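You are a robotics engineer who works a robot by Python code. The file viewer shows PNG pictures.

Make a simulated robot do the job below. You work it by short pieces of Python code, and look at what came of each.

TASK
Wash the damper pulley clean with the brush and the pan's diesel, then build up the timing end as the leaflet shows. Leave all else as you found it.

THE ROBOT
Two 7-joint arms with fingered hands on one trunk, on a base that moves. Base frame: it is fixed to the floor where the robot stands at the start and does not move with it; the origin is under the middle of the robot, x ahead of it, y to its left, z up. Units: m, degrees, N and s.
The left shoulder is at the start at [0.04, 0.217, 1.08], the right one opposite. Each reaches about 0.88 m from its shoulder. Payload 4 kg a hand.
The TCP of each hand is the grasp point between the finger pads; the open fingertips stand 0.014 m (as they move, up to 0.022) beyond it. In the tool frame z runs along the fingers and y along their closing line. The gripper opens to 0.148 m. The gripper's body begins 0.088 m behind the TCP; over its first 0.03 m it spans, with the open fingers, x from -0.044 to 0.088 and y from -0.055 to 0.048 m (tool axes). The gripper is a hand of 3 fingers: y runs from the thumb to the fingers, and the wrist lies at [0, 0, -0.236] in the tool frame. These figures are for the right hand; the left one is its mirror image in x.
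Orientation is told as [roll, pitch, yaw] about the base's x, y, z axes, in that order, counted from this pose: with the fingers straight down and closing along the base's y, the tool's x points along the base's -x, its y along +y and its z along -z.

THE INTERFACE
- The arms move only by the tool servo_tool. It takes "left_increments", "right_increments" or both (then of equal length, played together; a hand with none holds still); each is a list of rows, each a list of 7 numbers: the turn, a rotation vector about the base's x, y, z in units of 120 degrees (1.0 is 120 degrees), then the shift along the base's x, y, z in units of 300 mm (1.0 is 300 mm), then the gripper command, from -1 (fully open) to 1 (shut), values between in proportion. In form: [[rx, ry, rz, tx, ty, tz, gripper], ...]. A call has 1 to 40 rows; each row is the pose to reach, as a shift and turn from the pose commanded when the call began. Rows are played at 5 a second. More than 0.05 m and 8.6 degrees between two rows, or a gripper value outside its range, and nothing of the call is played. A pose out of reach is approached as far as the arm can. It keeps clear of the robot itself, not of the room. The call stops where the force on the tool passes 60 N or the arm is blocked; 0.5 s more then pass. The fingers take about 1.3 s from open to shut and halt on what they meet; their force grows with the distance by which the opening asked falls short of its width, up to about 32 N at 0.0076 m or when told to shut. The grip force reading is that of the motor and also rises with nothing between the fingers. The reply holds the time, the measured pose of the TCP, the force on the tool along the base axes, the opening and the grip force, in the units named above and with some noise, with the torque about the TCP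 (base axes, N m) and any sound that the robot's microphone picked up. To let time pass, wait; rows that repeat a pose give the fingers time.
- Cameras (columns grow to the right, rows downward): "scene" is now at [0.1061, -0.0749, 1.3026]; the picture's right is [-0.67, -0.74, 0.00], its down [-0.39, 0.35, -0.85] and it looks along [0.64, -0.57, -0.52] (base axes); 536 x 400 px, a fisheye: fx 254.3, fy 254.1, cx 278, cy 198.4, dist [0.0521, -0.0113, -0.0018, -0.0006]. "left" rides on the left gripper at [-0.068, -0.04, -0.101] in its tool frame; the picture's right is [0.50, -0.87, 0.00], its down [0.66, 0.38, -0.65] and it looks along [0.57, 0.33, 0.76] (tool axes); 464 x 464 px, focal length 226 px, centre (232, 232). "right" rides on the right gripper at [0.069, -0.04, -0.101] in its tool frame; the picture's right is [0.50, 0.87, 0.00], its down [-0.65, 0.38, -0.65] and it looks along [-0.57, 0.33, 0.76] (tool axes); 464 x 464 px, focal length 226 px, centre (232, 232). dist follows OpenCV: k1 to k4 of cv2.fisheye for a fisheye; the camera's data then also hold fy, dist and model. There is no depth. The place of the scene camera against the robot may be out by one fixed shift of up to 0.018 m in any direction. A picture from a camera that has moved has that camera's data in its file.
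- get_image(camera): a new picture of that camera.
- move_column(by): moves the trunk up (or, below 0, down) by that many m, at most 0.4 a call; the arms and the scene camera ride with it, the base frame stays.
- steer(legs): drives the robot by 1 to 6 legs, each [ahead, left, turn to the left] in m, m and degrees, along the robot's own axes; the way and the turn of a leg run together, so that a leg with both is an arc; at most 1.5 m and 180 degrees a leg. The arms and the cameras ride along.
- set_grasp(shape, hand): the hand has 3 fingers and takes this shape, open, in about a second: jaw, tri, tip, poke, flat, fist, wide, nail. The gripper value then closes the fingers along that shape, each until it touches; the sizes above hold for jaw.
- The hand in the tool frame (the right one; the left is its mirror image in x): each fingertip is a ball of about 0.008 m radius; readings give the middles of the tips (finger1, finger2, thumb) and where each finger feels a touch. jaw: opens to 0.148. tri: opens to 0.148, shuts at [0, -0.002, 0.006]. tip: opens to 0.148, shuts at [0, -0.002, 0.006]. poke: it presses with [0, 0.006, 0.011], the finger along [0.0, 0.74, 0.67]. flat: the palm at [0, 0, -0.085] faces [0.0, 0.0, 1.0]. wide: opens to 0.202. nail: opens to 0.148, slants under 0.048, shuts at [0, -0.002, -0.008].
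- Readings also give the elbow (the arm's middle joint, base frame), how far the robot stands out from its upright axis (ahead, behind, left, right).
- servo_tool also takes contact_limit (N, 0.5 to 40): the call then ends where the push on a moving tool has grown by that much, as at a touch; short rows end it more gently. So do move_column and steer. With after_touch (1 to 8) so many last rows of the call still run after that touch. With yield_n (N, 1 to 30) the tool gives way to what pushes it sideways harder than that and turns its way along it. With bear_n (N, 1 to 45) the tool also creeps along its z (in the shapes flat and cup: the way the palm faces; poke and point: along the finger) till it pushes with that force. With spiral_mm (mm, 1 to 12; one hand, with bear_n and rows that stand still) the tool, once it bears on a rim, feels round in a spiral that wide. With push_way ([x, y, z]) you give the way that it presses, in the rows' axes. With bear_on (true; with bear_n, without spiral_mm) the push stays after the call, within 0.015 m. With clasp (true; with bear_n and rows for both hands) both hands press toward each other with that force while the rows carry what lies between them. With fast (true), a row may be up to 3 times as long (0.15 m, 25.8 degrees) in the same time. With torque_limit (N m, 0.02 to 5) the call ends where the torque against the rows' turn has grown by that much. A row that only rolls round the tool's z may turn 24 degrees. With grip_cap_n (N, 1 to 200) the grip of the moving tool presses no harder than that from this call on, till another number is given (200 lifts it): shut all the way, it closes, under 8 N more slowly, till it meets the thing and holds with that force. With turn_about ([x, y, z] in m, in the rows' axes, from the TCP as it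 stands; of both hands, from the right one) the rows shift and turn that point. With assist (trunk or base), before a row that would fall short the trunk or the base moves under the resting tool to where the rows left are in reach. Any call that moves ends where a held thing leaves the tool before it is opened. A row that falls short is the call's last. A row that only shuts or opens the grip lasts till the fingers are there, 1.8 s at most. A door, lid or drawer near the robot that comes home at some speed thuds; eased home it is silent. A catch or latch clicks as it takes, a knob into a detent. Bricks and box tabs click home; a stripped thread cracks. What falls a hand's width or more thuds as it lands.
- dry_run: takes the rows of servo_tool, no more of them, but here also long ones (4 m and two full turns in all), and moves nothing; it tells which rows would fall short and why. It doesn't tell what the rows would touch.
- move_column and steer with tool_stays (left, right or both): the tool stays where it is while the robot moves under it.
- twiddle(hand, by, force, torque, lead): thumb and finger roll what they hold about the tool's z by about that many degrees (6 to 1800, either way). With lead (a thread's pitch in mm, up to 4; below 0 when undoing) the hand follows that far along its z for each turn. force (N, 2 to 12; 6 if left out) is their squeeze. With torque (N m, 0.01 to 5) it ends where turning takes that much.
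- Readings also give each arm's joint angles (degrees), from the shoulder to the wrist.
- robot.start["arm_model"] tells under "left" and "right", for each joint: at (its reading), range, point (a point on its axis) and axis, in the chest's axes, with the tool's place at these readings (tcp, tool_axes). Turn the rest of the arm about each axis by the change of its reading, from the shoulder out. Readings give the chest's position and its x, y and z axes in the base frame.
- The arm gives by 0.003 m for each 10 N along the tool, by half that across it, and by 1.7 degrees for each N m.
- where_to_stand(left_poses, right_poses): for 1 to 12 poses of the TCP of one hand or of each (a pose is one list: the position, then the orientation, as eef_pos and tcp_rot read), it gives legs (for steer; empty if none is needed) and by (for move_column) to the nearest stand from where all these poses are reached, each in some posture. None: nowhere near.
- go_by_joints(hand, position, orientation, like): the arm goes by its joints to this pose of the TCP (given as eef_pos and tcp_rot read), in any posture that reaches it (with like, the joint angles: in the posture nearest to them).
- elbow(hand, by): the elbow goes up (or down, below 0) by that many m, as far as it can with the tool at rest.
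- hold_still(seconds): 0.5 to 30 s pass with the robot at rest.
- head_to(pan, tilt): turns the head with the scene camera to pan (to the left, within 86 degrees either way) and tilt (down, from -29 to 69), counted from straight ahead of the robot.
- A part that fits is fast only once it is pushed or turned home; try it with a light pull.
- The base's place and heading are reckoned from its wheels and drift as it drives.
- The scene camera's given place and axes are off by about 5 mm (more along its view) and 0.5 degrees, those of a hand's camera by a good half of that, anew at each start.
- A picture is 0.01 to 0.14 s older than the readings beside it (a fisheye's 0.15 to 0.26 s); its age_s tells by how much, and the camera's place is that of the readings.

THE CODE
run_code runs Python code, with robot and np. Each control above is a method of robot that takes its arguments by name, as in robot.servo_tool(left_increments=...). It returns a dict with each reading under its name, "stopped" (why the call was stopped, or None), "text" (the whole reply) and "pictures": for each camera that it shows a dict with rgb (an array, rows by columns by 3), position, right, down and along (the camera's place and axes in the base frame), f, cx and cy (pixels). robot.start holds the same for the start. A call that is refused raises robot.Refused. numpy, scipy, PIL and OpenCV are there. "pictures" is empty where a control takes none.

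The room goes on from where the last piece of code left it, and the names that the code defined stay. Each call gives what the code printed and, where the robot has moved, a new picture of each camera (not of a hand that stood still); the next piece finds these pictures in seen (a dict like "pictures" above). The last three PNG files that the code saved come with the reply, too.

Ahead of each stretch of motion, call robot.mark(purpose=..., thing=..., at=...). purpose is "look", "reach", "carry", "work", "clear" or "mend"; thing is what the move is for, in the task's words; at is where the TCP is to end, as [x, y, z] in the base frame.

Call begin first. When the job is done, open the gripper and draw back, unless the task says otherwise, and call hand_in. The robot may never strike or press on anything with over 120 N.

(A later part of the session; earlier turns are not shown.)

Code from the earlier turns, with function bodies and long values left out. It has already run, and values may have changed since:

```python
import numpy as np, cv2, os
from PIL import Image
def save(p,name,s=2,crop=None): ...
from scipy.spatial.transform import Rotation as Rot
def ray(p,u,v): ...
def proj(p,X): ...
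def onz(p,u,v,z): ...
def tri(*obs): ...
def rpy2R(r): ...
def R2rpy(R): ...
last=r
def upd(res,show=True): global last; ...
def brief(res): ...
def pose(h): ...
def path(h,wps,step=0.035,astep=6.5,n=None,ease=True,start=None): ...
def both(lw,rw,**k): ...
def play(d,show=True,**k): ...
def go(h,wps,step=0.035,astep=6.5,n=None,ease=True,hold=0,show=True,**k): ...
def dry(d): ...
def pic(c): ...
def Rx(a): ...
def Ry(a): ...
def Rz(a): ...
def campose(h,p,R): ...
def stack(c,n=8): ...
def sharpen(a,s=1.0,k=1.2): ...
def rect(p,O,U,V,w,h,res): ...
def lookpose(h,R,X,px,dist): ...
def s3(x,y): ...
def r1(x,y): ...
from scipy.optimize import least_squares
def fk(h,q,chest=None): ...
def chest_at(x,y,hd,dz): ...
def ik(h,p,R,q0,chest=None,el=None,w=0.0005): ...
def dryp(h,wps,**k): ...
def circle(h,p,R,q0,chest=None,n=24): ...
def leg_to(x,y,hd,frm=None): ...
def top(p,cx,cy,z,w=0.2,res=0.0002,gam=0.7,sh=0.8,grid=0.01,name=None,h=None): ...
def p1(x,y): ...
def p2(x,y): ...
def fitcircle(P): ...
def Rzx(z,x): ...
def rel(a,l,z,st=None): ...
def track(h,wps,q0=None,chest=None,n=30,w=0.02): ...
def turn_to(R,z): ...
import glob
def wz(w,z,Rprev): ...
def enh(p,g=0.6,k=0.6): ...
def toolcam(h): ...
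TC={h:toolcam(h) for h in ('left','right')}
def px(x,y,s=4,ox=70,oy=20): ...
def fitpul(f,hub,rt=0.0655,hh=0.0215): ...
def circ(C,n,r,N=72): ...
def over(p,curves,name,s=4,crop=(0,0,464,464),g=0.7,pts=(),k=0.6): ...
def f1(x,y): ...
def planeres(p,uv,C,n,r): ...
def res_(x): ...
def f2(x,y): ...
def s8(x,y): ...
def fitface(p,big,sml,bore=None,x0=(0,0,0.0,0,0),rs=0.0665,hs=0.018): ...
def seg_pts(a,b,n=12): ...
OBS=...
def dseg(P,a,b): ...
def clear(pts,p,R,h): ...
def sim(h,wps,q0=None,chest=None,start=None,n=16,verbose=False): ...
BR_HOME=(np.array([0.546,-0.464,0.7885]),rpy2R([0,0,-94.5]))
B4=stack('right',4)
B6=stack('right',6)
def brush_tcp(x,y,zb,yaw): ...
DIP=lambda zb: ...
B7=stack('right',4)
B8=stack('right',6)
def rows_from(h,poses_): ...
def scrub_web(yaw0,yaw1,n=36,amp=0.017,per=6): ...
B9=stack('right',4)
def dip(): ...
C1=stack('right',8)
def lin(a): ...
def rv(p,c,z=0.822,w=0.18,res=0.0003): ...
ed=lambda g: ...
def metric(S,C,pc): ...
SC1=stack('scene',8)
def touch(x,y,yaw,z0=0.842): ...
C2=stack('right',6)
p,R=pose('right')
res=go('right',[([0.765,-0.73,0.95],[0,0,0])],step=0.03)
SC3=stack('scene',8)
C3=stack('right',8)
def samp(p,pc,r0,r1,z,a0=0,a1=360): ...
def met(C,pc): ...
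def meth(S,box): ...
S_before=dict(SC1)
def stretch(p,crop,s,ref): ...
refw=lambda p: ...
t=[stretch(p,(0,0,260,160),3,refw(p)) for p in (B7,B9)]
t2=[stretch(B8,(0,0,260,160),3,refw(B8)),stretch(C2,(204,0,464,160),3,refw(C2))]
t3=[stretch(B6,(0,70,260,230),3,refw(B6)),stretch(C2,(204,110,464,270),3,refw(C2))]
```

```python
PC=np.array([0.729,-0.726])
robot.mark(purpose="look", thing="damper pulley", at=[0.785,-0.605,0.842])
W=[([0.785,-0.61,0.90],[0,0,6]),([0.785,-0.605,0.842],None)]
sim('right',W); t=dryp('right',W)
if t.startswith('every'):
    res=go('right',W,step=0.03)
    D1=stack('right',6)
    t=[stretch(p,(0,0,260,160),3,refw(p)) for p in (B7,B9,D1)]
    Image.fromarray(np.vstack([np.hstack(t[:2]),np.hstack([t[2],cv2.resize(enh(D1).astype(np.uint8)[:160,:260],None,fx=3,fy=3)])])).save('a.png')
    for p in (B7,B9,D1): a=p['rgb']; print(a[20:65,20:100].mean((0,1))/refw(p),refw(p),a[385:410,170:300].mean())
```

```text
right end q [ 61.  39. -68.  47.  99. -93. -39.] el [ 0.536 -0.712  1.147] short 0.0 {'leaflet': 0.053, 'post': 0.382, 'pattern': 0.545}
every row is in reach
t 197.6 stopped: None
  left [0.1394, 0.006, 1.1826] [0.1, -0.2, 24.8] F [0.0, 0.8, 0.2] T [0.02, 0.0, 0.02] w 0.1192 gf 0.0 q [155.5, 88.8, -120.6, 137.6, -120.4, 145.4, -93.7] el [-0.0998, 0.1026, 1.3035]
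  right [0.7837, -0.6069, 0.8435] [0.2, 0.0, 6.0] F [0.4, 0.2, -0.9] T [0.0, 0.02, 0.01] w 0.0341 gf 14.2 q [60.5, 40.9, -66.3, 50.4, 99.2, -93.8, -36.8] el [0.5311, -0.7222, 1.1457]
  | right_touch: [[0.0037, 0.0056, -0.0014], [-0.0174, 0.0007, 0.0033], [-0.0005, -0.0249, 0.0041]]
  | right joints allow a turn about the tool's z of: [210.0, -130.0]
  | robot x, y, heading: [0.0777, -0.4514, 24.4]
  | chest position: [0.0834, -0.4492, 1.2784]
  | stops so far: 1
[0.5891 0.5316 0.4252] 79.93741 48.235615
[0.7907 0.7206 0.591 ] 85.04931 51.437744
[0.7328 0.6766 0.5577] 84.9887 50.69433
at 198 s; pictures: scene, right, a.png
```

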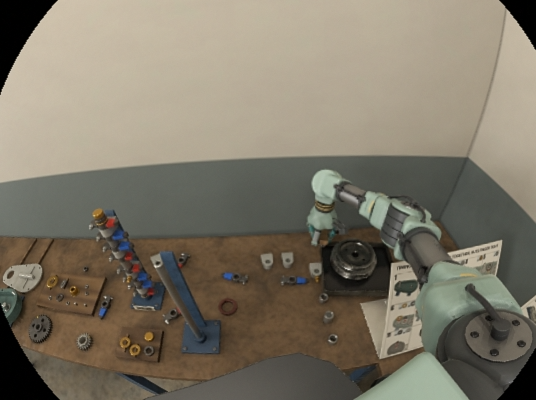

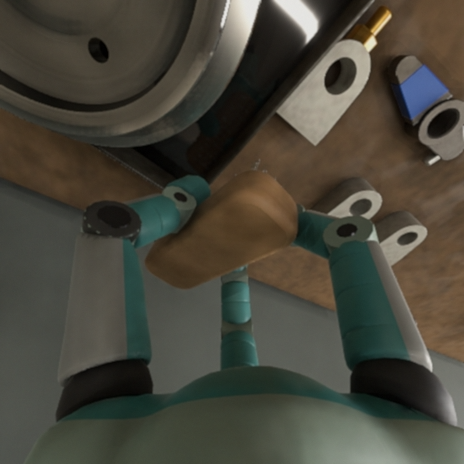

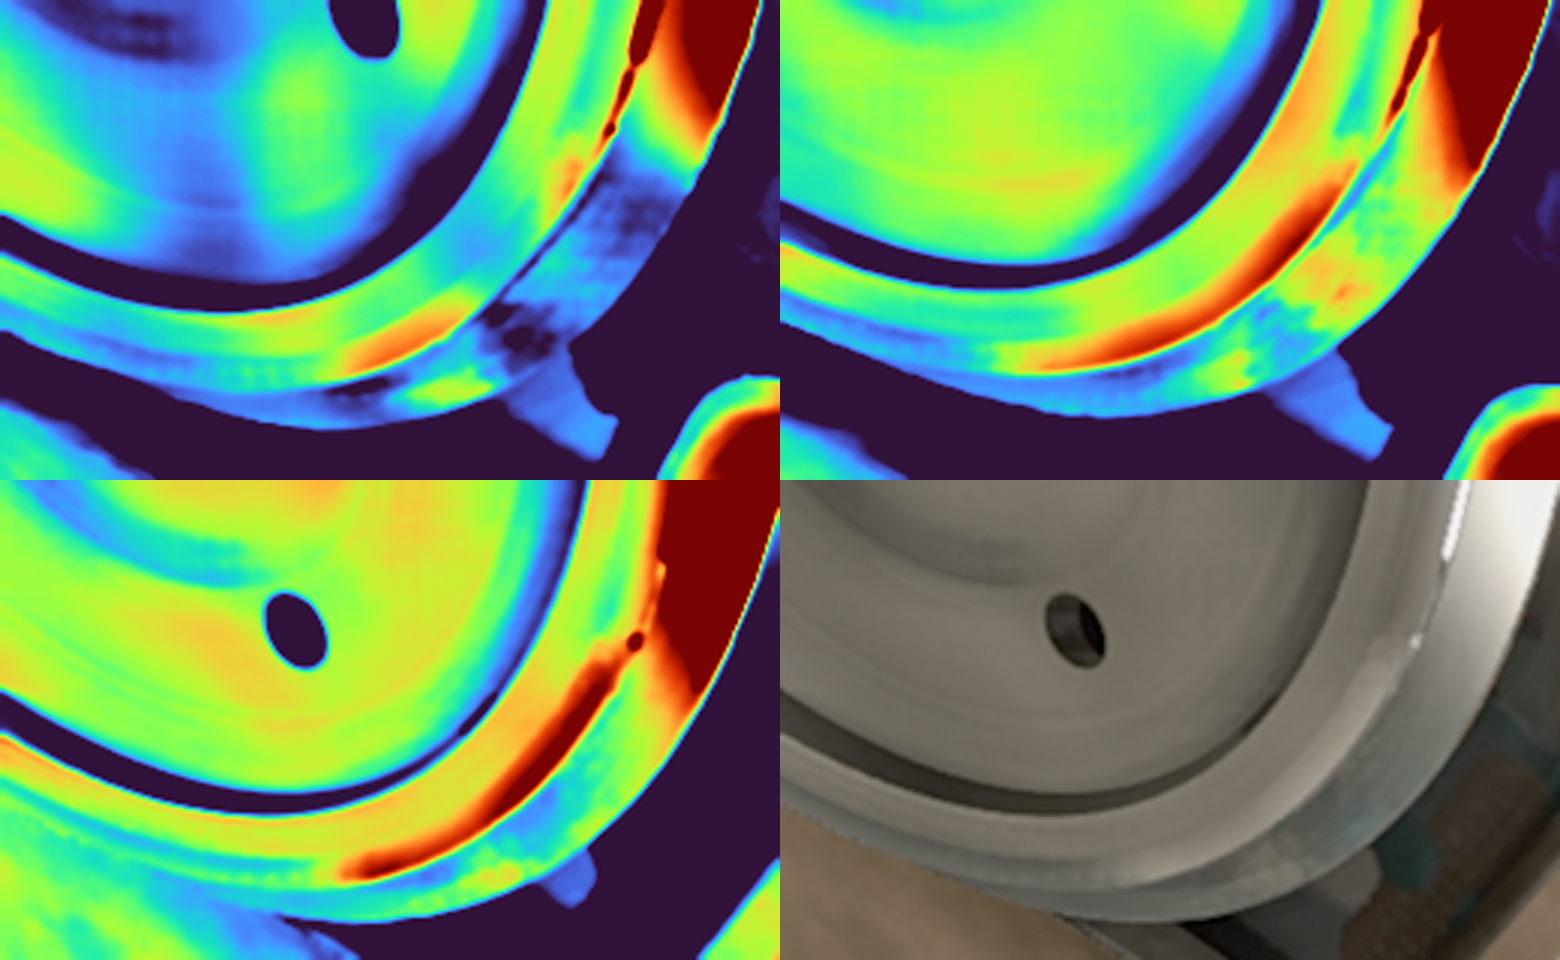

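```python
def sdf_brush(P):
    q=np.abs(P[...,:2])-np.array([0.0475-0.012,0.018-0.012]); d2=np.linalg.norm(np.maximum(q,0),axis=-1)+np.minimum(q.max(-1),0)-0.012
    w=np.stack([d2+0.004,np.abs(P[...,2])-0.009+0.004],-1); return np.linalg.norm(np.maximum(w,0),axis=-1)+np.minimum(w.max(-1),0)-0.004
def fitbrush(uv,x0):
    rs=[ray(TC['right'],*u) for u in uv]; ts=np.linspace(0.05,0.2,400)
    P=np.array([o+ts[:,None]*d for o,d in rs])
    def f(x):
        R=Rot.from_rotvec(x[3:]).as_matrix(); return np.r_[sdf_brush((P-x[:3])@R).min(1)*1000,x[3]*1.0]
    s=least_squares(f,x0,diff_step=None,x_scale=[0.01]*3+[0.2]*3); print(s.x[:3],np.degrees(s.x[3:]).round(1),np.abs(s.fun).max()); return s.x
uv=[np.array(a)/3-0.5 for a in ((770,503),(820,518),(865,565),(898,605),(900,690),(870,730),(800,772),(700,818),(590,868),(555,868),(480,835),(453,800),(470,760),(645,578),(710,520))]
for x0 in ([0,-0.009,-0.005,0,0.4,0.1],[0,-0.009,-0.005,0,-0.4,-0.1]): xb=fitbrush(uv,x0)
```

```text
[-0.0067 -0.0071 -0.0152] [-3.5 11.8  9.8] 0.7604738068605152
[ 0.0281 -0.0031 -0.0189] [-72.6 -51.9  -0.7] 8.936461886557824
at 198 s; pictures: none, as the robot has not moved
```

```python
xb=np.array([-0.0067,-0.0071,-0.0152,*np.radians([-3.5,11.8,9.8])])
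Rt=rpy2R([0,0,-94.5])@Rot.from_rotvec(xb[3:]).as_matrix().T
def bt(z): return (np.array([0.538,-0.463,z])-Rt@xb[:3],Rt)
robot.mark(purpose="mend", thing="brush", at=list(map(float,bt(0.792)[0])))
W=[([0.76,-0.59,0.88],None),bt(0.87),bt(0.81)]
sim('right',W); t=dryp('right',W)
res=go('right',W,step=0.035,show=False)
res=go('right',[bt(0.785)],step=0.008,ease=False,contact_limit=2.5)
res=go('right',[(None,None,0.35),(None,None,-0.1)],n=4,ease=False,hold=1,show=False)
res=go('right',[([0.547,-0.4645,0.80],BR_HOME[1],-0.15)],step=0.012)
B10=stack('right',4)
Image.fromarray(np.vstack([top(p,0.538,-0.4635,0.792,w=0.16,h=0.08,res=0.00015) for p in (B4,B10)])).save('b.png')
```

```text
right end q [  60.   33.  -93.   93.   98. -103.  116.] el [ 0.529 -0.673  1.117] short 0.0 {'leaflet': 0.039, 'post': 0.104, 'pattern': 0.332}
every row is in reach
t 204.1 stopped: stopped in row 3 (right hand): the force on the tool changed by as much as was asked; the commanded pose now lies on the row's line, as far along as the tool got
  left [0.14, 0.0069, 1.1823] [0.0, -0.2, 24.8] F [0.3, -0.6, -1.1] T [0.01, -0.01, -0.02] w 0.1192 gf 0.0 q [155.4, 88.7, -120.7, 137.6, -120.3, 145.2, -93.6] el [-0.0998, 0.1026, 1.3035]
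  right [0.5434, -0.4574, 0.774] [-4.7, -11.3, -84.3] F [-0.2, 0.4, 2.4] T [0.02, 0.01, 0.03] w 0.0345 gf 13.4 q [59.3, 31.8, -94.9, 91.4, 95.7, -98.9, 114.2] el [0.5296, -0.6689, 1.1082]
  | right_touch: [[0.0037, 0.0049, -0.0013], [-0.017, -0.0002, 0.003], [-0.0013, -0.0259, 0.0048]]
  | right joints allow a turn about the tool's z of: [60.0, -280.0]
  | robot x, y, heading: [0.0777, -0.4515, 24.4]
  | chest position: [0.0824, -0.4488, 1.2786]
  | stops so far: 1
  | stopped in row 3 (right hand): the force on the tool changed by as much as was asked; the commanded pose now lies on the row's line, as far along as the tool got
t 209.9 stopped: None
  left [0.1396, 0.0054, 1.1822] [0.0, -0.2, 24.8] F [0.7, -0.3, -0.1] T [-0.02, 0.0, 0.02] w 0.1192 gf 0.0 q [155.4, 88.7, -120.7, 137.6, -120.4, 145.3, -93.7] el [-0.0972, 0.1065, 1.3033]
  right [0.5469, -0.4653, 0.7904] [-0.3, -1.5, -94.7] F [0.3, -0.7, 0.6] T [0.05, 0.01, 0.0] w 0.0839 gf 0.0 q [57.0, 40.3, -90.6, 101.6, 87.3, -90.3, 121.2] el [0.5211, -0.7266, 1.1188]
  | right joints allow a turn about the tool's z of: [50.0, -290.0]
  | robot x, y, heading: [0.0777, -0.4515, 24.4]
  | chest position: [0.0827, -0.4493, 1.2803]
  | stops so far: 1
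at 210 s; pictures: scene, right, b.png
```

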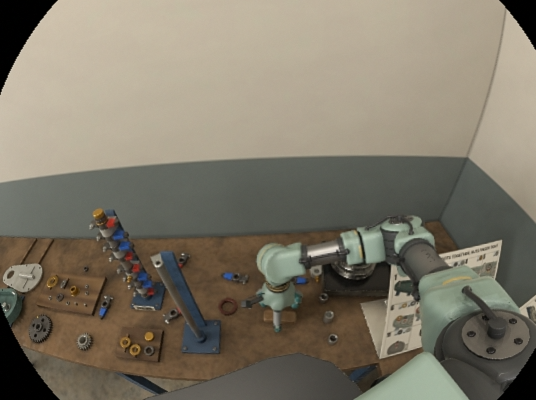

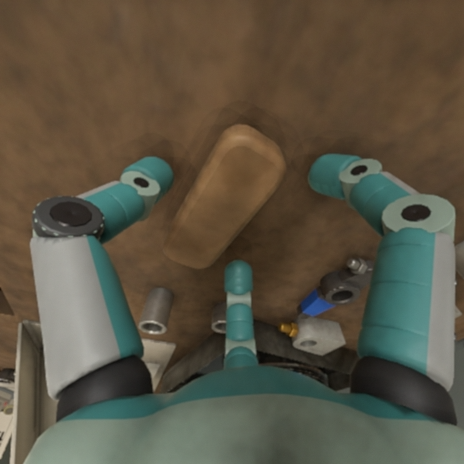

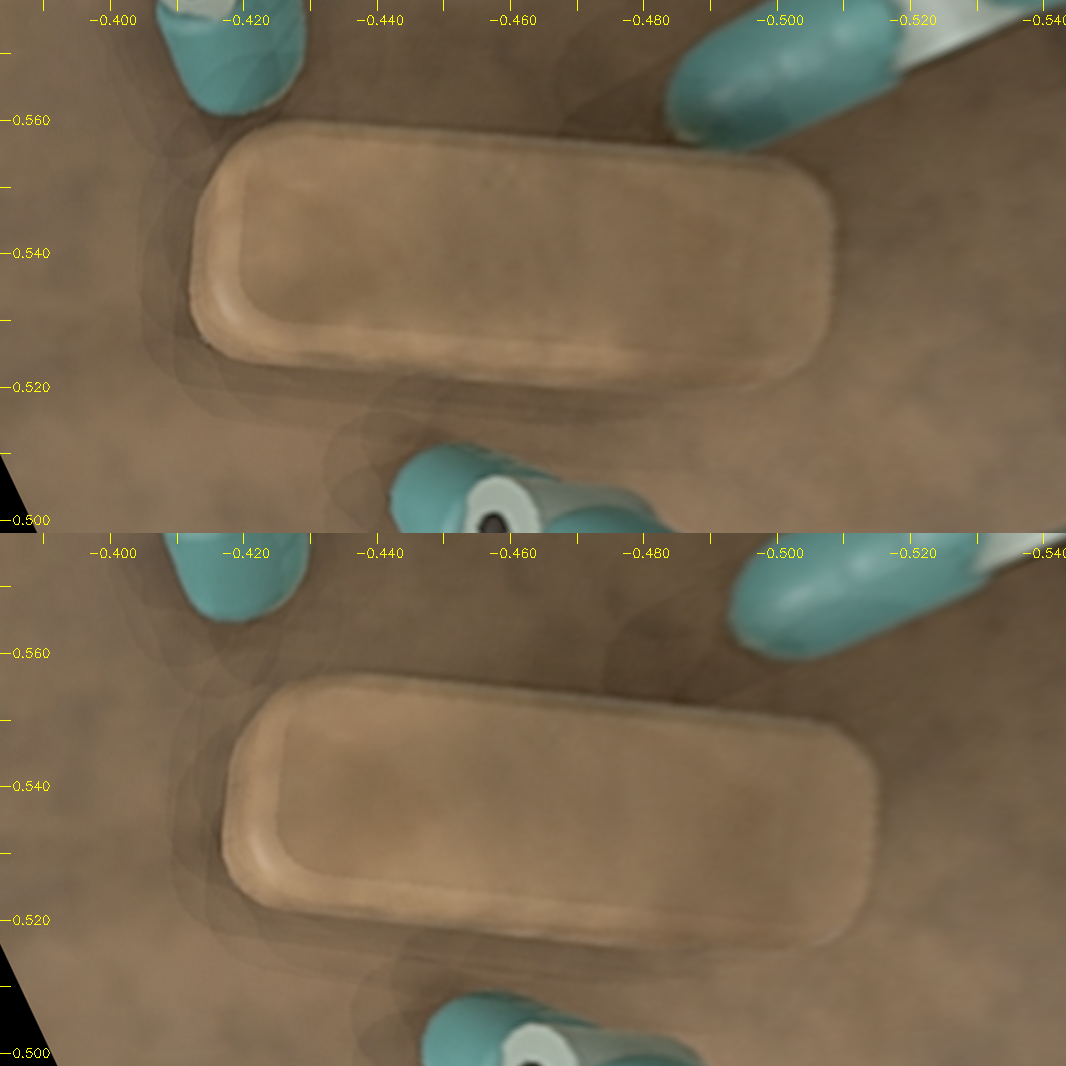

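```python
SC4=stack('scene',4)
for nm,(y0,y1,x0,x1) in dict(leaf=(325,360,365,410),socket=(305,345,320,340),ped=(250,272,255,300)).items():
    g=lambda a:cv2.resize(np.asarray(a,np.float32).mean(2),None,fx=5,fy=5,interpolation=cv2.INTER_CUBIC)
    m=cv2.matchTemplate(g(SC4['rgb'][y0-6:y1+6,x0-6:x1+6]),g(SC3['rgb'][y0:y1,x0:x1]),cv2.TM_CCOEFF_NORMED); l=np.unravel_index(m.argmax(),m.shape); print(nm,(np.array(l)-30)/5,m.max())
robot.mark(purpose="reach", thing="brush", at=[0.5445,-0.4675,0.7875])
upd(robot.elbow(hand='right',by=0.07))
BR_HOME=(np.array([0.5445,-0.4675,0.7875]),rpy2R([0,0,-95]))
res=go('right',[(BR_HOME[0],BR_HOME[1],-0.05)],n=2,ease=False,show=False)
res=go('right',[(None,None,0.3),(None,None,0.6)],n=3,ease=False,hold=3,grip_cap_n=24)
print(res['right_fingertips'])
```

```text
leaf [0. 0.] 0.99645853
socket [0.  0.2] 0.8378138
ped [-3.  6.] 0.31780815
t 211.4 stopped: None
  left [0.1395, 0.0054, 1.1823] [0.0, -0.2, 24.8] F [-0.1, -0.3, -0.1] T [-0.02, -0.01, 0.01] w 0.1192 gf 0.1 q [155.5, 88.7, -120.6, 137.5, -120.3, 145.4, -93.8] el [-0.0972, 0.1065, 1.3033]
  right [0.547, -0.4654, 0.7904] [-0.3, -1.5, -94.7] F [0.4, 0.4, -1.1] T [-0.02, -0.01, -0.02] w 0.0843 gf 0.0 q [76.1, 36.3, -119.6, 101.8, 87.3, -67.9, 122.4] el [0.5565, -0.6885, 1.1913]
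  | robot x, y, heading: [0.0777, -0.4514, 24.4]
  | chest position: [0.0822, -0.4495, 1.2773]
  | stops so far: 1
t 214.6 stopped: None
  left [0.1396, 0.0054, 1.1821] [0.0, -0.2, 24.8] F [0.0, -0.1, 0.0] T [0.03, -0.01, 0.02] w 0.1192 gf 0.0 q [155.5, 88.7, -120.6, 137.5, -120.3, 145.4, -93.8] el [-0.0972, 0.1065, 1.3033]
  right [0.5437, -0.4663, 0.7866] [-0.4, -0.4, -94.8] F [0.5, 0.3, -0.1] T [0.02, 0.0, 0.0] w 0.0409 gf 23.9 q [75.2, 37.2, -119.2, 102.3, 85.6, -66.6, 122.1] el [0.5531, -0.6953, 1.1876]
  | right_touch: [[0.0055, 0.0088, 0.0021], [-0.0048, 0.0094, 0.0021], [0.0002, -0.0276, 0.0046]]
  | right joints allow a turn about the tool's z of: [50.0, -290.0]
  | robot x, y, heading: [0.0777, -0.4514, 24.4]
  | chest position: [0.0823, -0.4496, 1.2773]
  | stops so far: 1
[[0.0053, 0.0128, -0.0013], [-0.0058, 0.013, -0.0006], [-0.0002, -0.0327, 0.0062]]
at 215 s; pictures: scene, right
```

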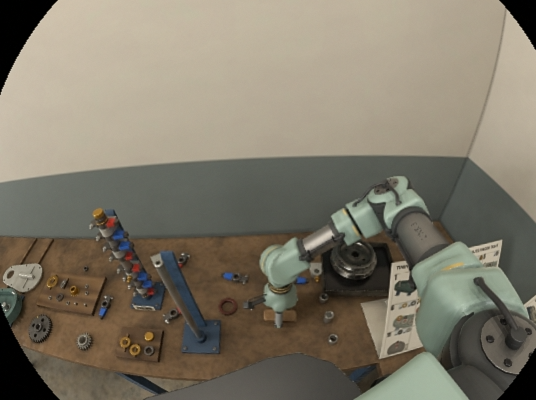

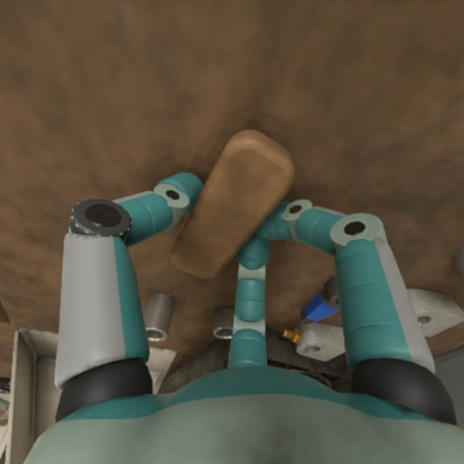

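```python
OBS['leaflet']=OBS['leaflet']+np.array([-0.012,0.002,0])
def brush_tcp(x,y,zb,yaw):
    R=rpy2R([0,0,yaw]); return (np.array([x,y,zb])-R@np.array([0,-0.009,0.0266]),R)
qr=np.array(last['right_joint angles']); p,R=pose('right')
for dz in (0,0.05):
    ch=(np.array(last['chest position'])+[0,0,dz],np.array(last['chest axes']).T)
    q1,s1=sim('right',[(p+[0,0,0.09],None),brush_tcp(0.68,-0.70,0.87,-60),brush_tcp(0.654,-0.815,0.87,-48),brush_tcp(0.654,-0.815,0.765,-48)],qr,ch,(p+[0,0,dz],R),n=20)
    q2,s2=sim('right',[brush_tcp(0.654,-0.815,0.86,-48),brush_tcp(*PC,0.86,-48),brush_tcp(*PC,0.82,0)],q1,ch,s1)
```

```text
right end q [  70.   70. -114.   74.  110.  -54.    0.] el [ 0.466 -0.878  1.215] short 0.0 {'leaflet': 0.021, 'post': 0.123, 'pattern': 0.349}
right end q [  74.   60. -105.   68.  113.  -71.  -37.] el [ 0.508 -0.824  1.216] short 0.0 {'leaflet': 0.027, 'post': 0.424, 'pattern': 0.645}
right end q [  61.   64. -111.   65.  113.  -49.   -6.] el [ 0.475 -0.855  1.231] short 0.0 {'leaflet': 0.017, 'post': 0.123, 'pattern': 0.349}
right end q [  68.   56. -104.   61.  113.  -66.  -43.] el [ 0.512 -0.804  1.235] short 0.0 {'leaflet': 0.027, 'post': 0.435, 'pattern': 0.645}
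at 215 s; pictures: none, as the robot has not moved
```

```python
robot.mark(purpose="work", thing="brush in the pan's diesel", at=list(map(float,brush_tcp(0.654,-0.815,0.765,-48)[0])))
res=go('right',[(p+[0,0,0.08],None),brush_tcp(0.66,-0.69,0.875,-65),brush_tcp(0.656,-0.813,0.86,-48)],step=0.035)
B11=stack('right',4)
top(B11,0.69,-0.77,0.798,w=0.3,h=0.24,res=0.00025,gam=0.6,name='a.png');
```

```text
t 219.0 stopped: None
  left [0.1384, 0.006, 1.1819] [0.1, -0.2, 24.8] F [-0.1, 0.3, 0.1] T [-0.01, 0.01, -0.01] w 0.1192 gf 0.1 q [155.6, 88.4, -120.6, 137.2, -120.2, 145.5, -93.9] el [-0.0972, 0.1036, 1.3019]
  right [0.6644, -0.8087, 0.8861] [0.1, 0.4, -48.3] F [-0.5, 0.1, -0.2] T [-0.02, 0.01, 0.04] w 0.0407 gf 23.7 q [83.9, 78.5, -112.4, 86.0, 111.5, -72.4, 9.9] el [0.4409, -0.9164, 1.2542]
  | right_touch: [[0.0041, 0.0089, 0.0024], [-0.0053, 0.0092, 0.0019], [-0.0008, -0.027, 0.0056]]
  | right joints allow a turn about the tool's z of: [160.0, -180.0]
  | robot x, y, heading: [0.0777, -0.4514, 24.4]
  | chest position: [0.0823, -0.4509, 1.2761]
  | stops so far: 1
at 219 s; pictures: scene, right, a.png
```

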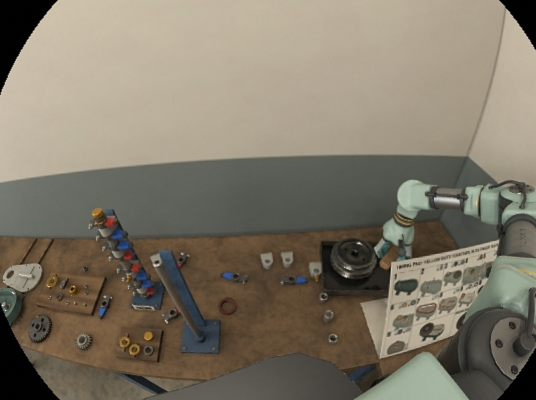

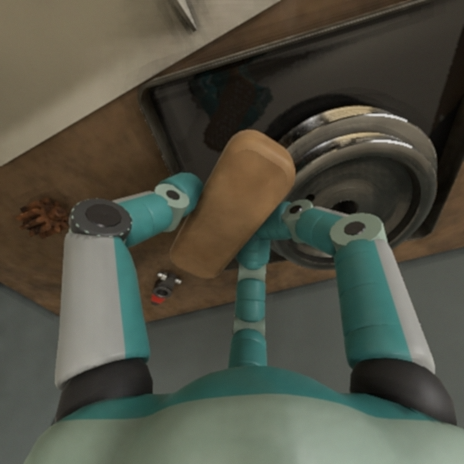

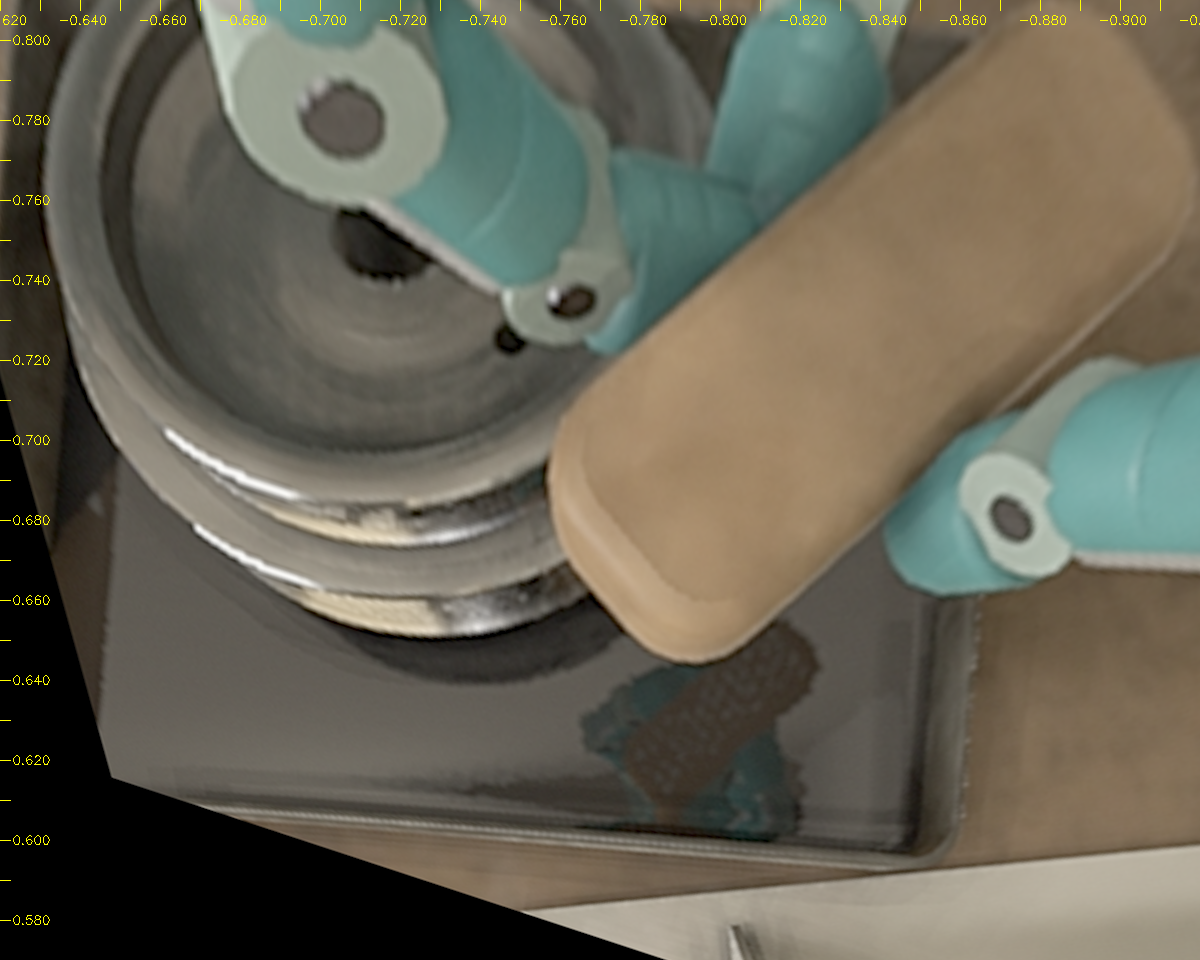

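```python
res=go('right',[brush_tcp(0.647,-0.814,0.81,-48)],step=0.025,show=False)
res=go('right',[brush_tcp(0.647,-0.814,0.764,-48)],step=0.012,ease=False,contact_limit=3); 
robot.mark(purpose="work", thing="damper pulley", at=list(map(float,brush_tcp(*PC,0.82,0)[0])))
res=go('right',[brush_tcp(0.647,-0.814,0.85,-48),brush_tcp(*PC,0.853,-45),brush_tcp(*PC,0.838,-45)],step=0.03,show=False)
res=go('right',[brush_tcp(*PC,0.812,-45)],step=0.008,ease=False,contact_limit=2.5)
print(res['right_fingertips'])
```

```text
t 223.0 stopped: None
  left [0.1381, 0.0062, 1.1818] [0.1, -0.2, 24.8] F [0.0, -0.2, -0.2] T [0.02, 0.0, -0.05] w 0.1192 gf 0.1 q [155.4, 88.6, -120.7, 137.5, -120.3, 145.2, -93.7] el [-0.0972, 0.1036, 1.3019]
  right [0.6539, -0.8074, 0.7904] [0.1, -0.1, -48.0] F [0.4, 0.7, 0.5] T [-0.07, -0.01, 0.0] w 0.0407 gf 23.9 q [70.5, 71.1, -115.1, 77.5, 107.7, -53.5, 2.8] el [0.4597, -0.8871, 1.2193]
  | right_touch: [[0.004, 0.0092, 0.0024], [-0.0052, 0.0091, 0.0005], [-0.0003, -0.0259, 0.0049]]
  | right joints allow a turn about the tool's z of: [170.0, -170.0]
  | robot x, y, heading: [0.0777, -0.4514, 24.4]
  | chest position: [0.0816, -0.4511, 1.2785]
  | stops so far: 1
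t 227.1 stopped: stopped in row 4 (right hand): the force on the tool changed by as much as was asked; the commanded pose now lies on the row's line, as far along as the tool got
  left [0.1389, 0.0064, 1.1816] [0.1, 0.0, 24.9] F [-0.3, 0.1, 0.0] T [0.02, -0.01, -0.01] w 0.1192 gf 0.0 q [155.3, 88.7, -120.7, 137.5, -120.3, 145.1, -93.6] el [-0.0939, 0.1061, 1.3051]
  right [0.7358, -0.7201, 0.8473] [-0.1, 0.1, -44.9] F [0.0, 1.0, 1.3] T [-0.03, 0.03, 0.0] w 0.0407 gf 24.0 q [77.6, 59.4, -110.0, 67.7, 115.3, -69.6, 6.1] el [0.5135, -0.8234, 1.2218]
  | right_touch: [[0.0036, 0.0089, 0.0012], [-0.0035, 0.0093, 0.0014], [0.0004, -0.0272, 0.006]]
  | right joints allow a turn about the tool's z of: [180.0, -180.0]
  | robot x, y, heading: [0.0777, -0.4514, 24.4]
  | chest position: [0.0839, -0.4501, 1.279]
  | stops so far: 1
  | stopped in row 4 (right hand): the force on the tool changed by as much as was asked; the commanded pose now lies on the row's line, as far along as the tool got
[[0.0053, 0.0128, -0.0013], [-0.0058, 0.013, -0.0006], [-0.0002, -0.0327, 0.0062]]
at 227 s; pictures: scene, right
```

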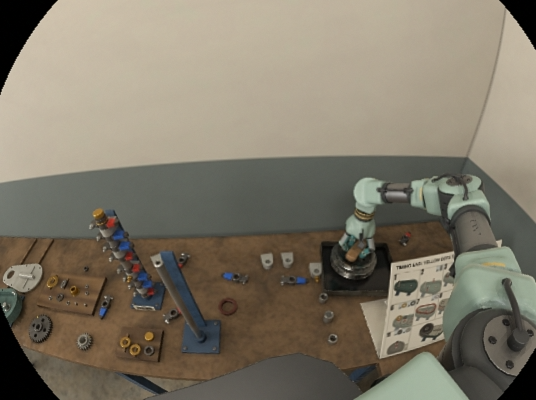

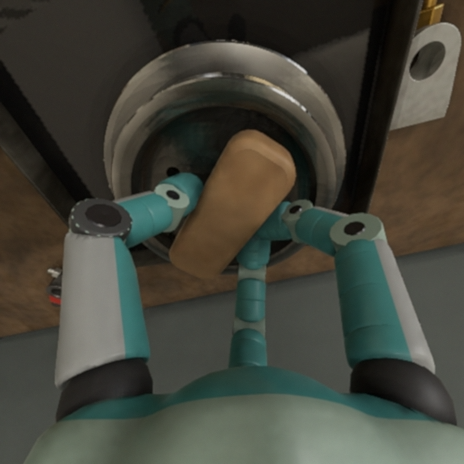

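```python
def scrub_web(yaw0,yaw1,n=36,amp=0.015,per=6):
    z0=pose('right')[0][2]-0.0266; P=[]
    for i in range(1,n+1):
        yaw=yaw0+(yaw1-yaw0)*i/n; s=amp*np.sin(2*np.pi*i/per)
        o=Rz(yaw)[:2,:2]@np.array([0,s])
        P.append(brush_tcp(PC[0]+o[0],PC[1]+o[1],z0,yaw))
    return rows_from('right',P)
res=play({'right_increments':scrub_web(-45,30)},bear_n=4)
print(res['right_fingertips'])
```

```text
t 234.9 stopped: None
  left [0.1401, 0.0069, 1.1829] [0.0, -0.1, 24.7] F [0.3, 0.2, 0.3] T [0.01, -0.01, -0.03] w 0.1192 gf 0.0 q [155.4, 88.7, -120.7, 137.5, -120.3, 145.2, -93.6] el [-0.0978, 0.1058, 1.3034]
  right [0.7247, -0.7193, 0.8472] [-0.4, -0.1, 30.1] F [-0.6, -1.2, 2.9] T [-0.08, -0.05, -0.01] w 0.0394 gf 23.5 q [70.2, 62.0, -97.3, 71.9, 108.8, -74.4, -63.8] el [0.4994, -0.8371, 1.2105]
  | right_touch: [[0.0035, 0.0112, 0.0003], [-0.0045, 0.0109, 0.0011], [-0.0005, -0.0269, 0.0049]]
  | right joints allow a turn about the tool's z of: [250.0, -110.0]
  | robot x, y, heading: [0.0778, -0.4515, 24.4]
  | chest position: [0.0825, -0.4509, 1.2781]
  | stops so far: 1
[[0.0058, 0.0144, -0.0014], [-0.0052, 0.0137, -0.0003], [-0.0006, -0.0313, 0.006]]
at 235 s; pictures: scene, right
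```

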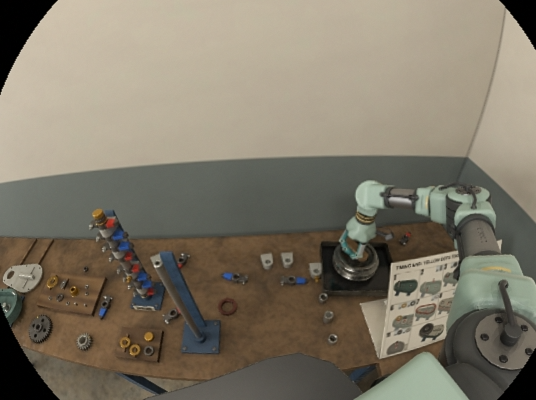

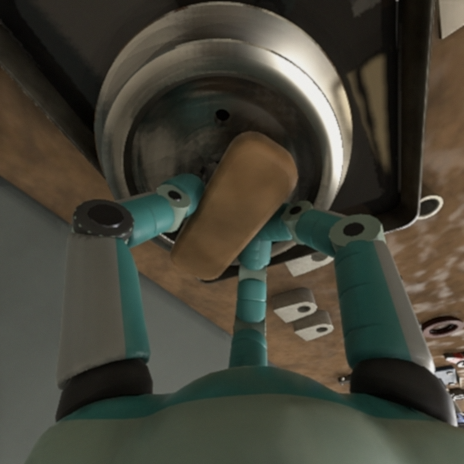

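```python
res=play({'right_increments':scrub_web(30,-20,n=30)},bear_n=4,show=False); print(res['right_eef_pos'],res['right_ft_force'],res['right_fingertips'])
robot.mark(purpose="carry", thing="brush", at=list(map(float,BR_HOME[0])))
res=go('right',[brush_tcp(*PC,0.852,-15),([0.775,-0.63,0.88],[0,0,3]),([0.785,-0.605,0.843],[0,0,6])],step=0.03)
D2=stack('right',6); SC5=stack('scene',6)
t=[stretch(p,(0,0,260,160),3,refw(p)) for p in (D1,D2)]
Image.fromarray(np.vstack([np.hstack(t),np.hstack([cv2.resize(enh(p).astype(np.uint8)[:160,:260],None,fx=3,fy=3) for p in (D1,D2)])])).save('a.png')
for p in (B7,B9,D1,D2):
    a=p['rgb']; m=a[10:70,120:170].mean((0,1)); print(m/refw(p),m[2]/m[0],np.percentile(a[10:90,20:170].mean(2),[25,50,75])/refw(p))
```

```text
[0.7299, -0.7173, 0.8462] [-0.2, -2.1, 4.4] [[0.0049, 0.0145, -0.0011], [-0.0052, 0.0137, -0.0003], [-0.0007, -0.0321, 0.006]]
t 243.7 stopped: None
  left [0.1402, 0.007, 1.1829] [-0.1, -0.1, 24.8] F [0.6, -0.2, 0.0] T [0.01, 0.01, -0.04] w 0.1192 gf 0.0 q [155.5, 88.8, -120.6, 137.7, -120.4, 145.4, -93.7] el [-0.0972, 0.1047, 1.3031]
  right [0.7857, -0.6033, 0.8416] [0.3, -0.1, 5.8] F [-0.2, 0.2, -1.0] T [0.04, 0.0, 0.0] w 0.04 gf 24.1 q [70.3, 41.4, -91.7, 48.9, 112.0, -81.5, -40.4] el [0.545, -0.7168, 1.1821]
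  | right_touch: [[0.0021, 0.0102, 0.0006], [-0.0041, 0.0103, -0.0001], [-0.0002, -0.027, 0.0052]]
  | right joints allow a turn about the tool's z of: [220.0, -130.0]
  | robot x, y, heading: [0.0777, -0.4514, 24.4]
  | chest position: [0.0821, -0.4508, 1.2788]
  | stops so far: 1
[0.5107 0.4641 0.3727] 0.7296664 [0.4149 0.4921 0.5796]
[0.5689 0.5273 0.4325] 0.7603238 [0.581  0.6673 0.7045]
[0.8031 0.7414 0.6141] 0.76465744 [0.6589 0.7099 0.7557]
[1.0545 0.982  0.8208] 0.77838963 [0.8168 0.9625 1.0173]
at 244 s; pictures: scene, right, a.png
```

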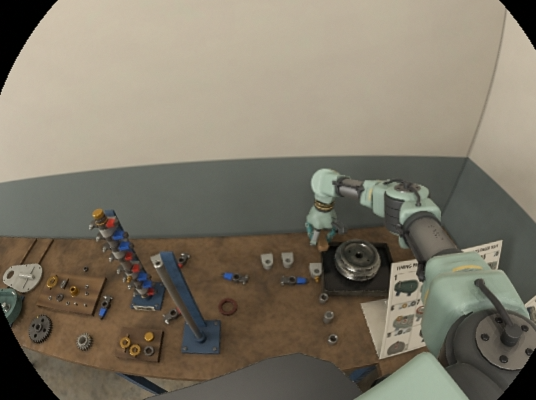

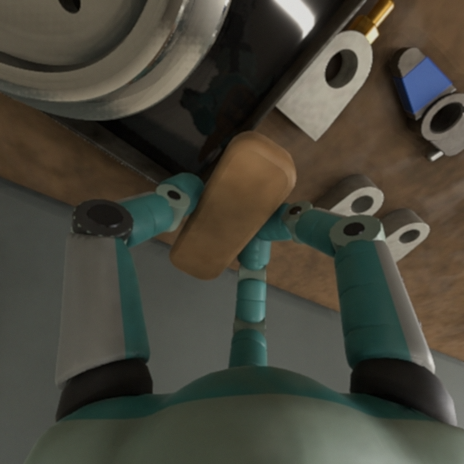

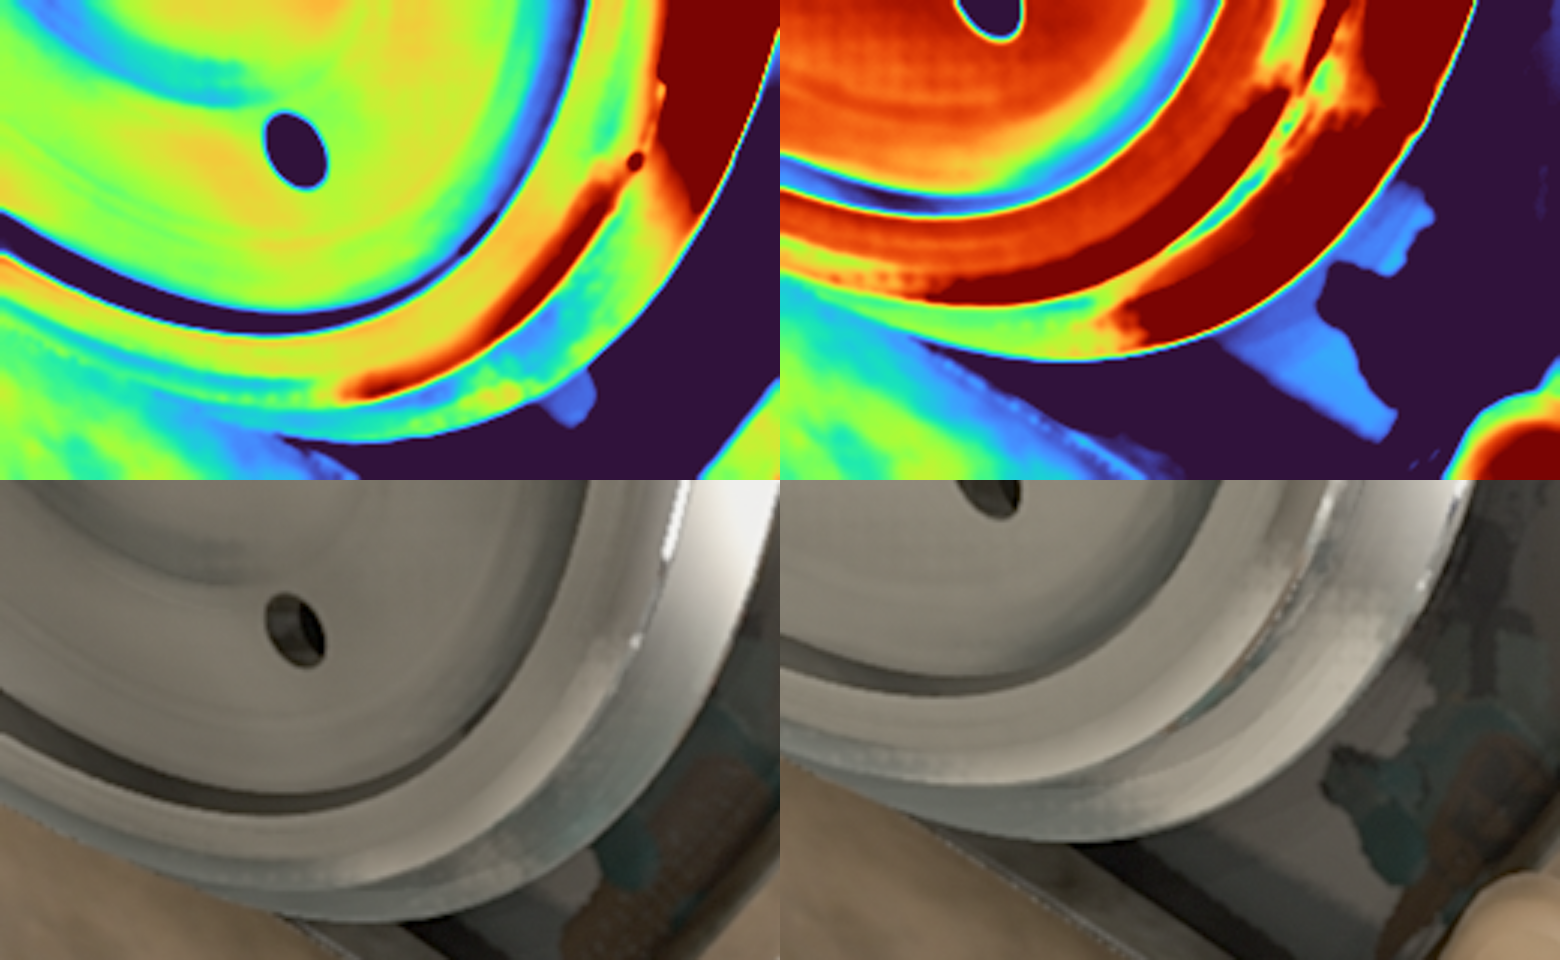

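```python
pts=[((x-780)/3-0.5,(y-480)/3-0.5) for x,y in ((1470,485),(1420,610),(1330,730),(1220,810),(1060,842),(930,822))]
def fitc_fixed(P,r,c0):
    P=np.array(P)[:,:2]; s=least_squares(lambda c:np.linalg.norm(P-c,axis=1)-r,c0); return s.x,np.abs(s.fun).max()
print(fitc_fixed([onz(D2,*u,0.812) for u in pts],0.078,PC),fitcircle([onz(D2,*u,0.812) for u in pts]))
pts=[(x/3-0.5,(y-480)/3-0.5) for x,y in ((778,545),(730,660),(650,790),(520,885),(350,920),(200,895))]
print(fitc_fixed([onz(D1,*u,0.812) for u in pts],0.078,PC))
print(fitc_fixed([onz(D2,*((x-780)/3-0.5,(y-480)/3-0.5),0.831) for x,y in ((1222,482),(1180,570),(1080,660),(940,695),(800,668))],0.055,PC))
meth(SC3,(344,247,366,261)); meth(SC5,(347,248,369,262))
```

```text
(array([ 0.7271, -0.7334]), np.float64(0.00033777922080607814)) (array([ 0.7261, -0.7352]), np.float64(0.07981348014906828), np.float64(0.00030060735276842))
(array([ 0.7314, -0.7217]), np.float64(0.0010596904788214567))
(array([ 0.7268, -0.7334]), np.float64(0.00022349307941568058))
head 0.507
head 0.685
at 244 s; pictures: none, as the robot has not moved
```

```python
def locate_pul(p,c0,span=0.02):
    g=cv2.GaussianBlur(np.log(np.asarray(p['rgb'],np.float32).mean(2)+8),(0,0),0.7); a=np.radians(np.arange(0,360,3)); U=np.c_[np.cos(a),np.sin(a),0*a]
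    def smp(X): m=proj(p,X).astype(np.float32); return cv2.remap(g,m[None,:,0],m[None,:,1],cv2.INTER_LINEAR,borderMode=cv2.BORDER_REPLICATE)[0]
    def sc(c):
        s=0
        for r,z in ((0.078,0.812),(0.055,0.831)):
            C=np.array([c[0],c[1],z]); s+=np.clip((smp(C+(r-0.0012)*U)-smp(C+(r+0.0012)*U))*(1 if r>0.07 else -1),-0.3,0.3).mean()
        return s
    best=max((sc(c0+np.array([i,j])),i,j) for i in np.arange(-span,span,0.001) for j in np.arange(-span,span,0.001))
    return c0+np.array(best[1:]),round(float(best[0]),3)
print(locate_pul(B11,PC),locate_pul(D2,PC),locate_pul(C3,PC))
PC=np.array([0.725,-0.7365])
HS=[]
def wash_round(passes=((-45,30,36),(30,-30,36)),amp=0.015,F=4):
    global PC
    robot.mark(purpose="work", thing="brush in the pan's diesel", at=list(map(float,brush_tcp(0.644,-0.816,0.765,-48)[0])))
    p,R=pose('right')
    go('right',[([p[0],p[1],max(p[2],0.88)],None),brush_tcp(0.648,-0.812,0.853,-48)],step=0.035,show=False)
    h=stack('right',2); S=stack('scene',4); HS.append(S); c,s=locate_pul(h,PC); print('pulley',c,s)
    u=proj(S,[c[0],c[1],0.825])+np.array([-3,4]); 
    r_=go('right',[brush_tcp(0.644,-0.816,0.81,-48)],step=0.025,show=False)
    r_=go('right',[brush_tcp(0.644,-0.816,0.765,-48)],step=0.012,ease=False,contact_limit=3,show=False); print('dip',r_['right_eef_pos'],r_['right_ft_force'],r_['stopped'])
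    return c
c=wash_round()
save(enh(HS[-1],0.6),'b.png',8,(280,205,430,310))
```

```text
(array([ 0.733, -0.725]), 0.198) (array([ 0.728, -0.735]), 0.125) (array([ 0.732, -0.725]), 0.465)
pulley [ 0.727  -0.7385] 0.179
dip [0.649, -0.8104, 0.8098] [-1.7, -0.6, 0.0] stopped in row 3 (right hand): the force on the tool changed by as much as was asked; the commanded pose now lies on the row's line, as far along as the tool got
at 250 s; pictures: scene, right, b.png
```

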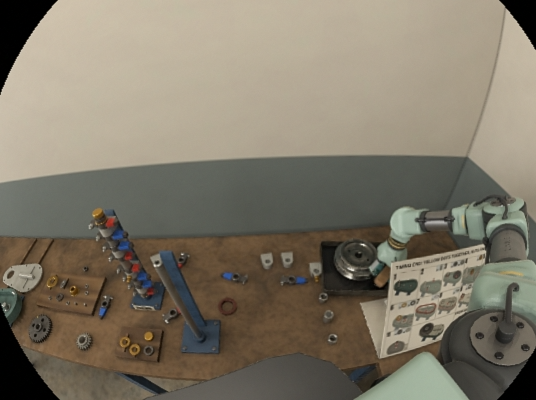

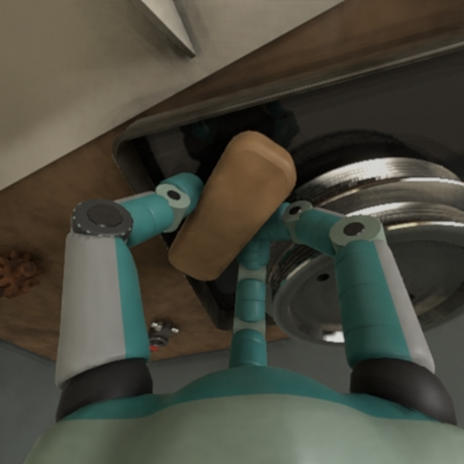

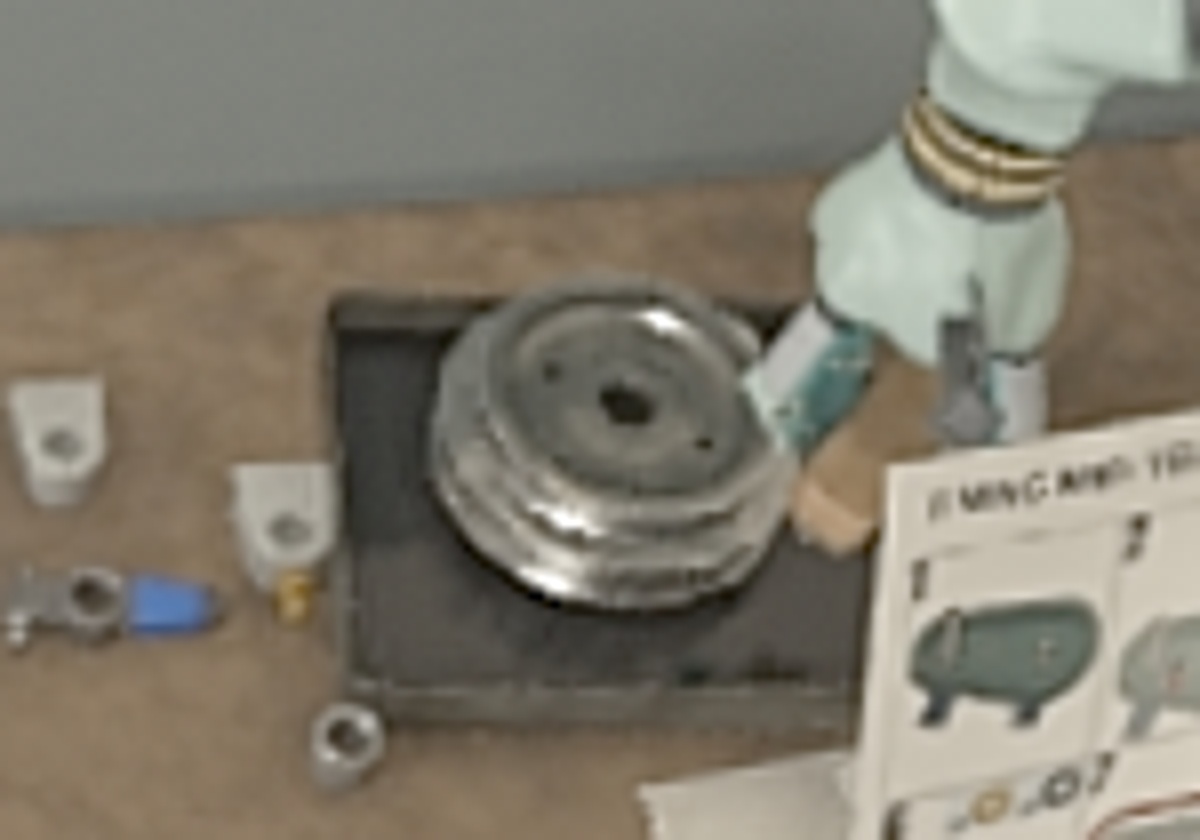

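```python
B12=stack('right',4)
uv=None
Image.fromarray(np.hstack([top(B12,0.66,-0.80,z,w=0.17,h=0.16,res=0.00021,gam=0.55) for z in (0.798,0.812)])).save('a.png')
print(last.get('right_touch'),last['right_fingertips'],last['right_ft_torque'])
```

```text
[[0.0036, 0.0096, 0.0002], [-0.0051, 0.0107, 0.0003], [-0.0005, -0.0266, 0.0049]] [[0.0049, 0.0145, -0.0011], [-0.0064, 0.0134, -0.0016], [-0.0007, -0.0321, 0.006]] [-0.01, -0.01, 0.0]
at 250 s; pictures: a.png
```

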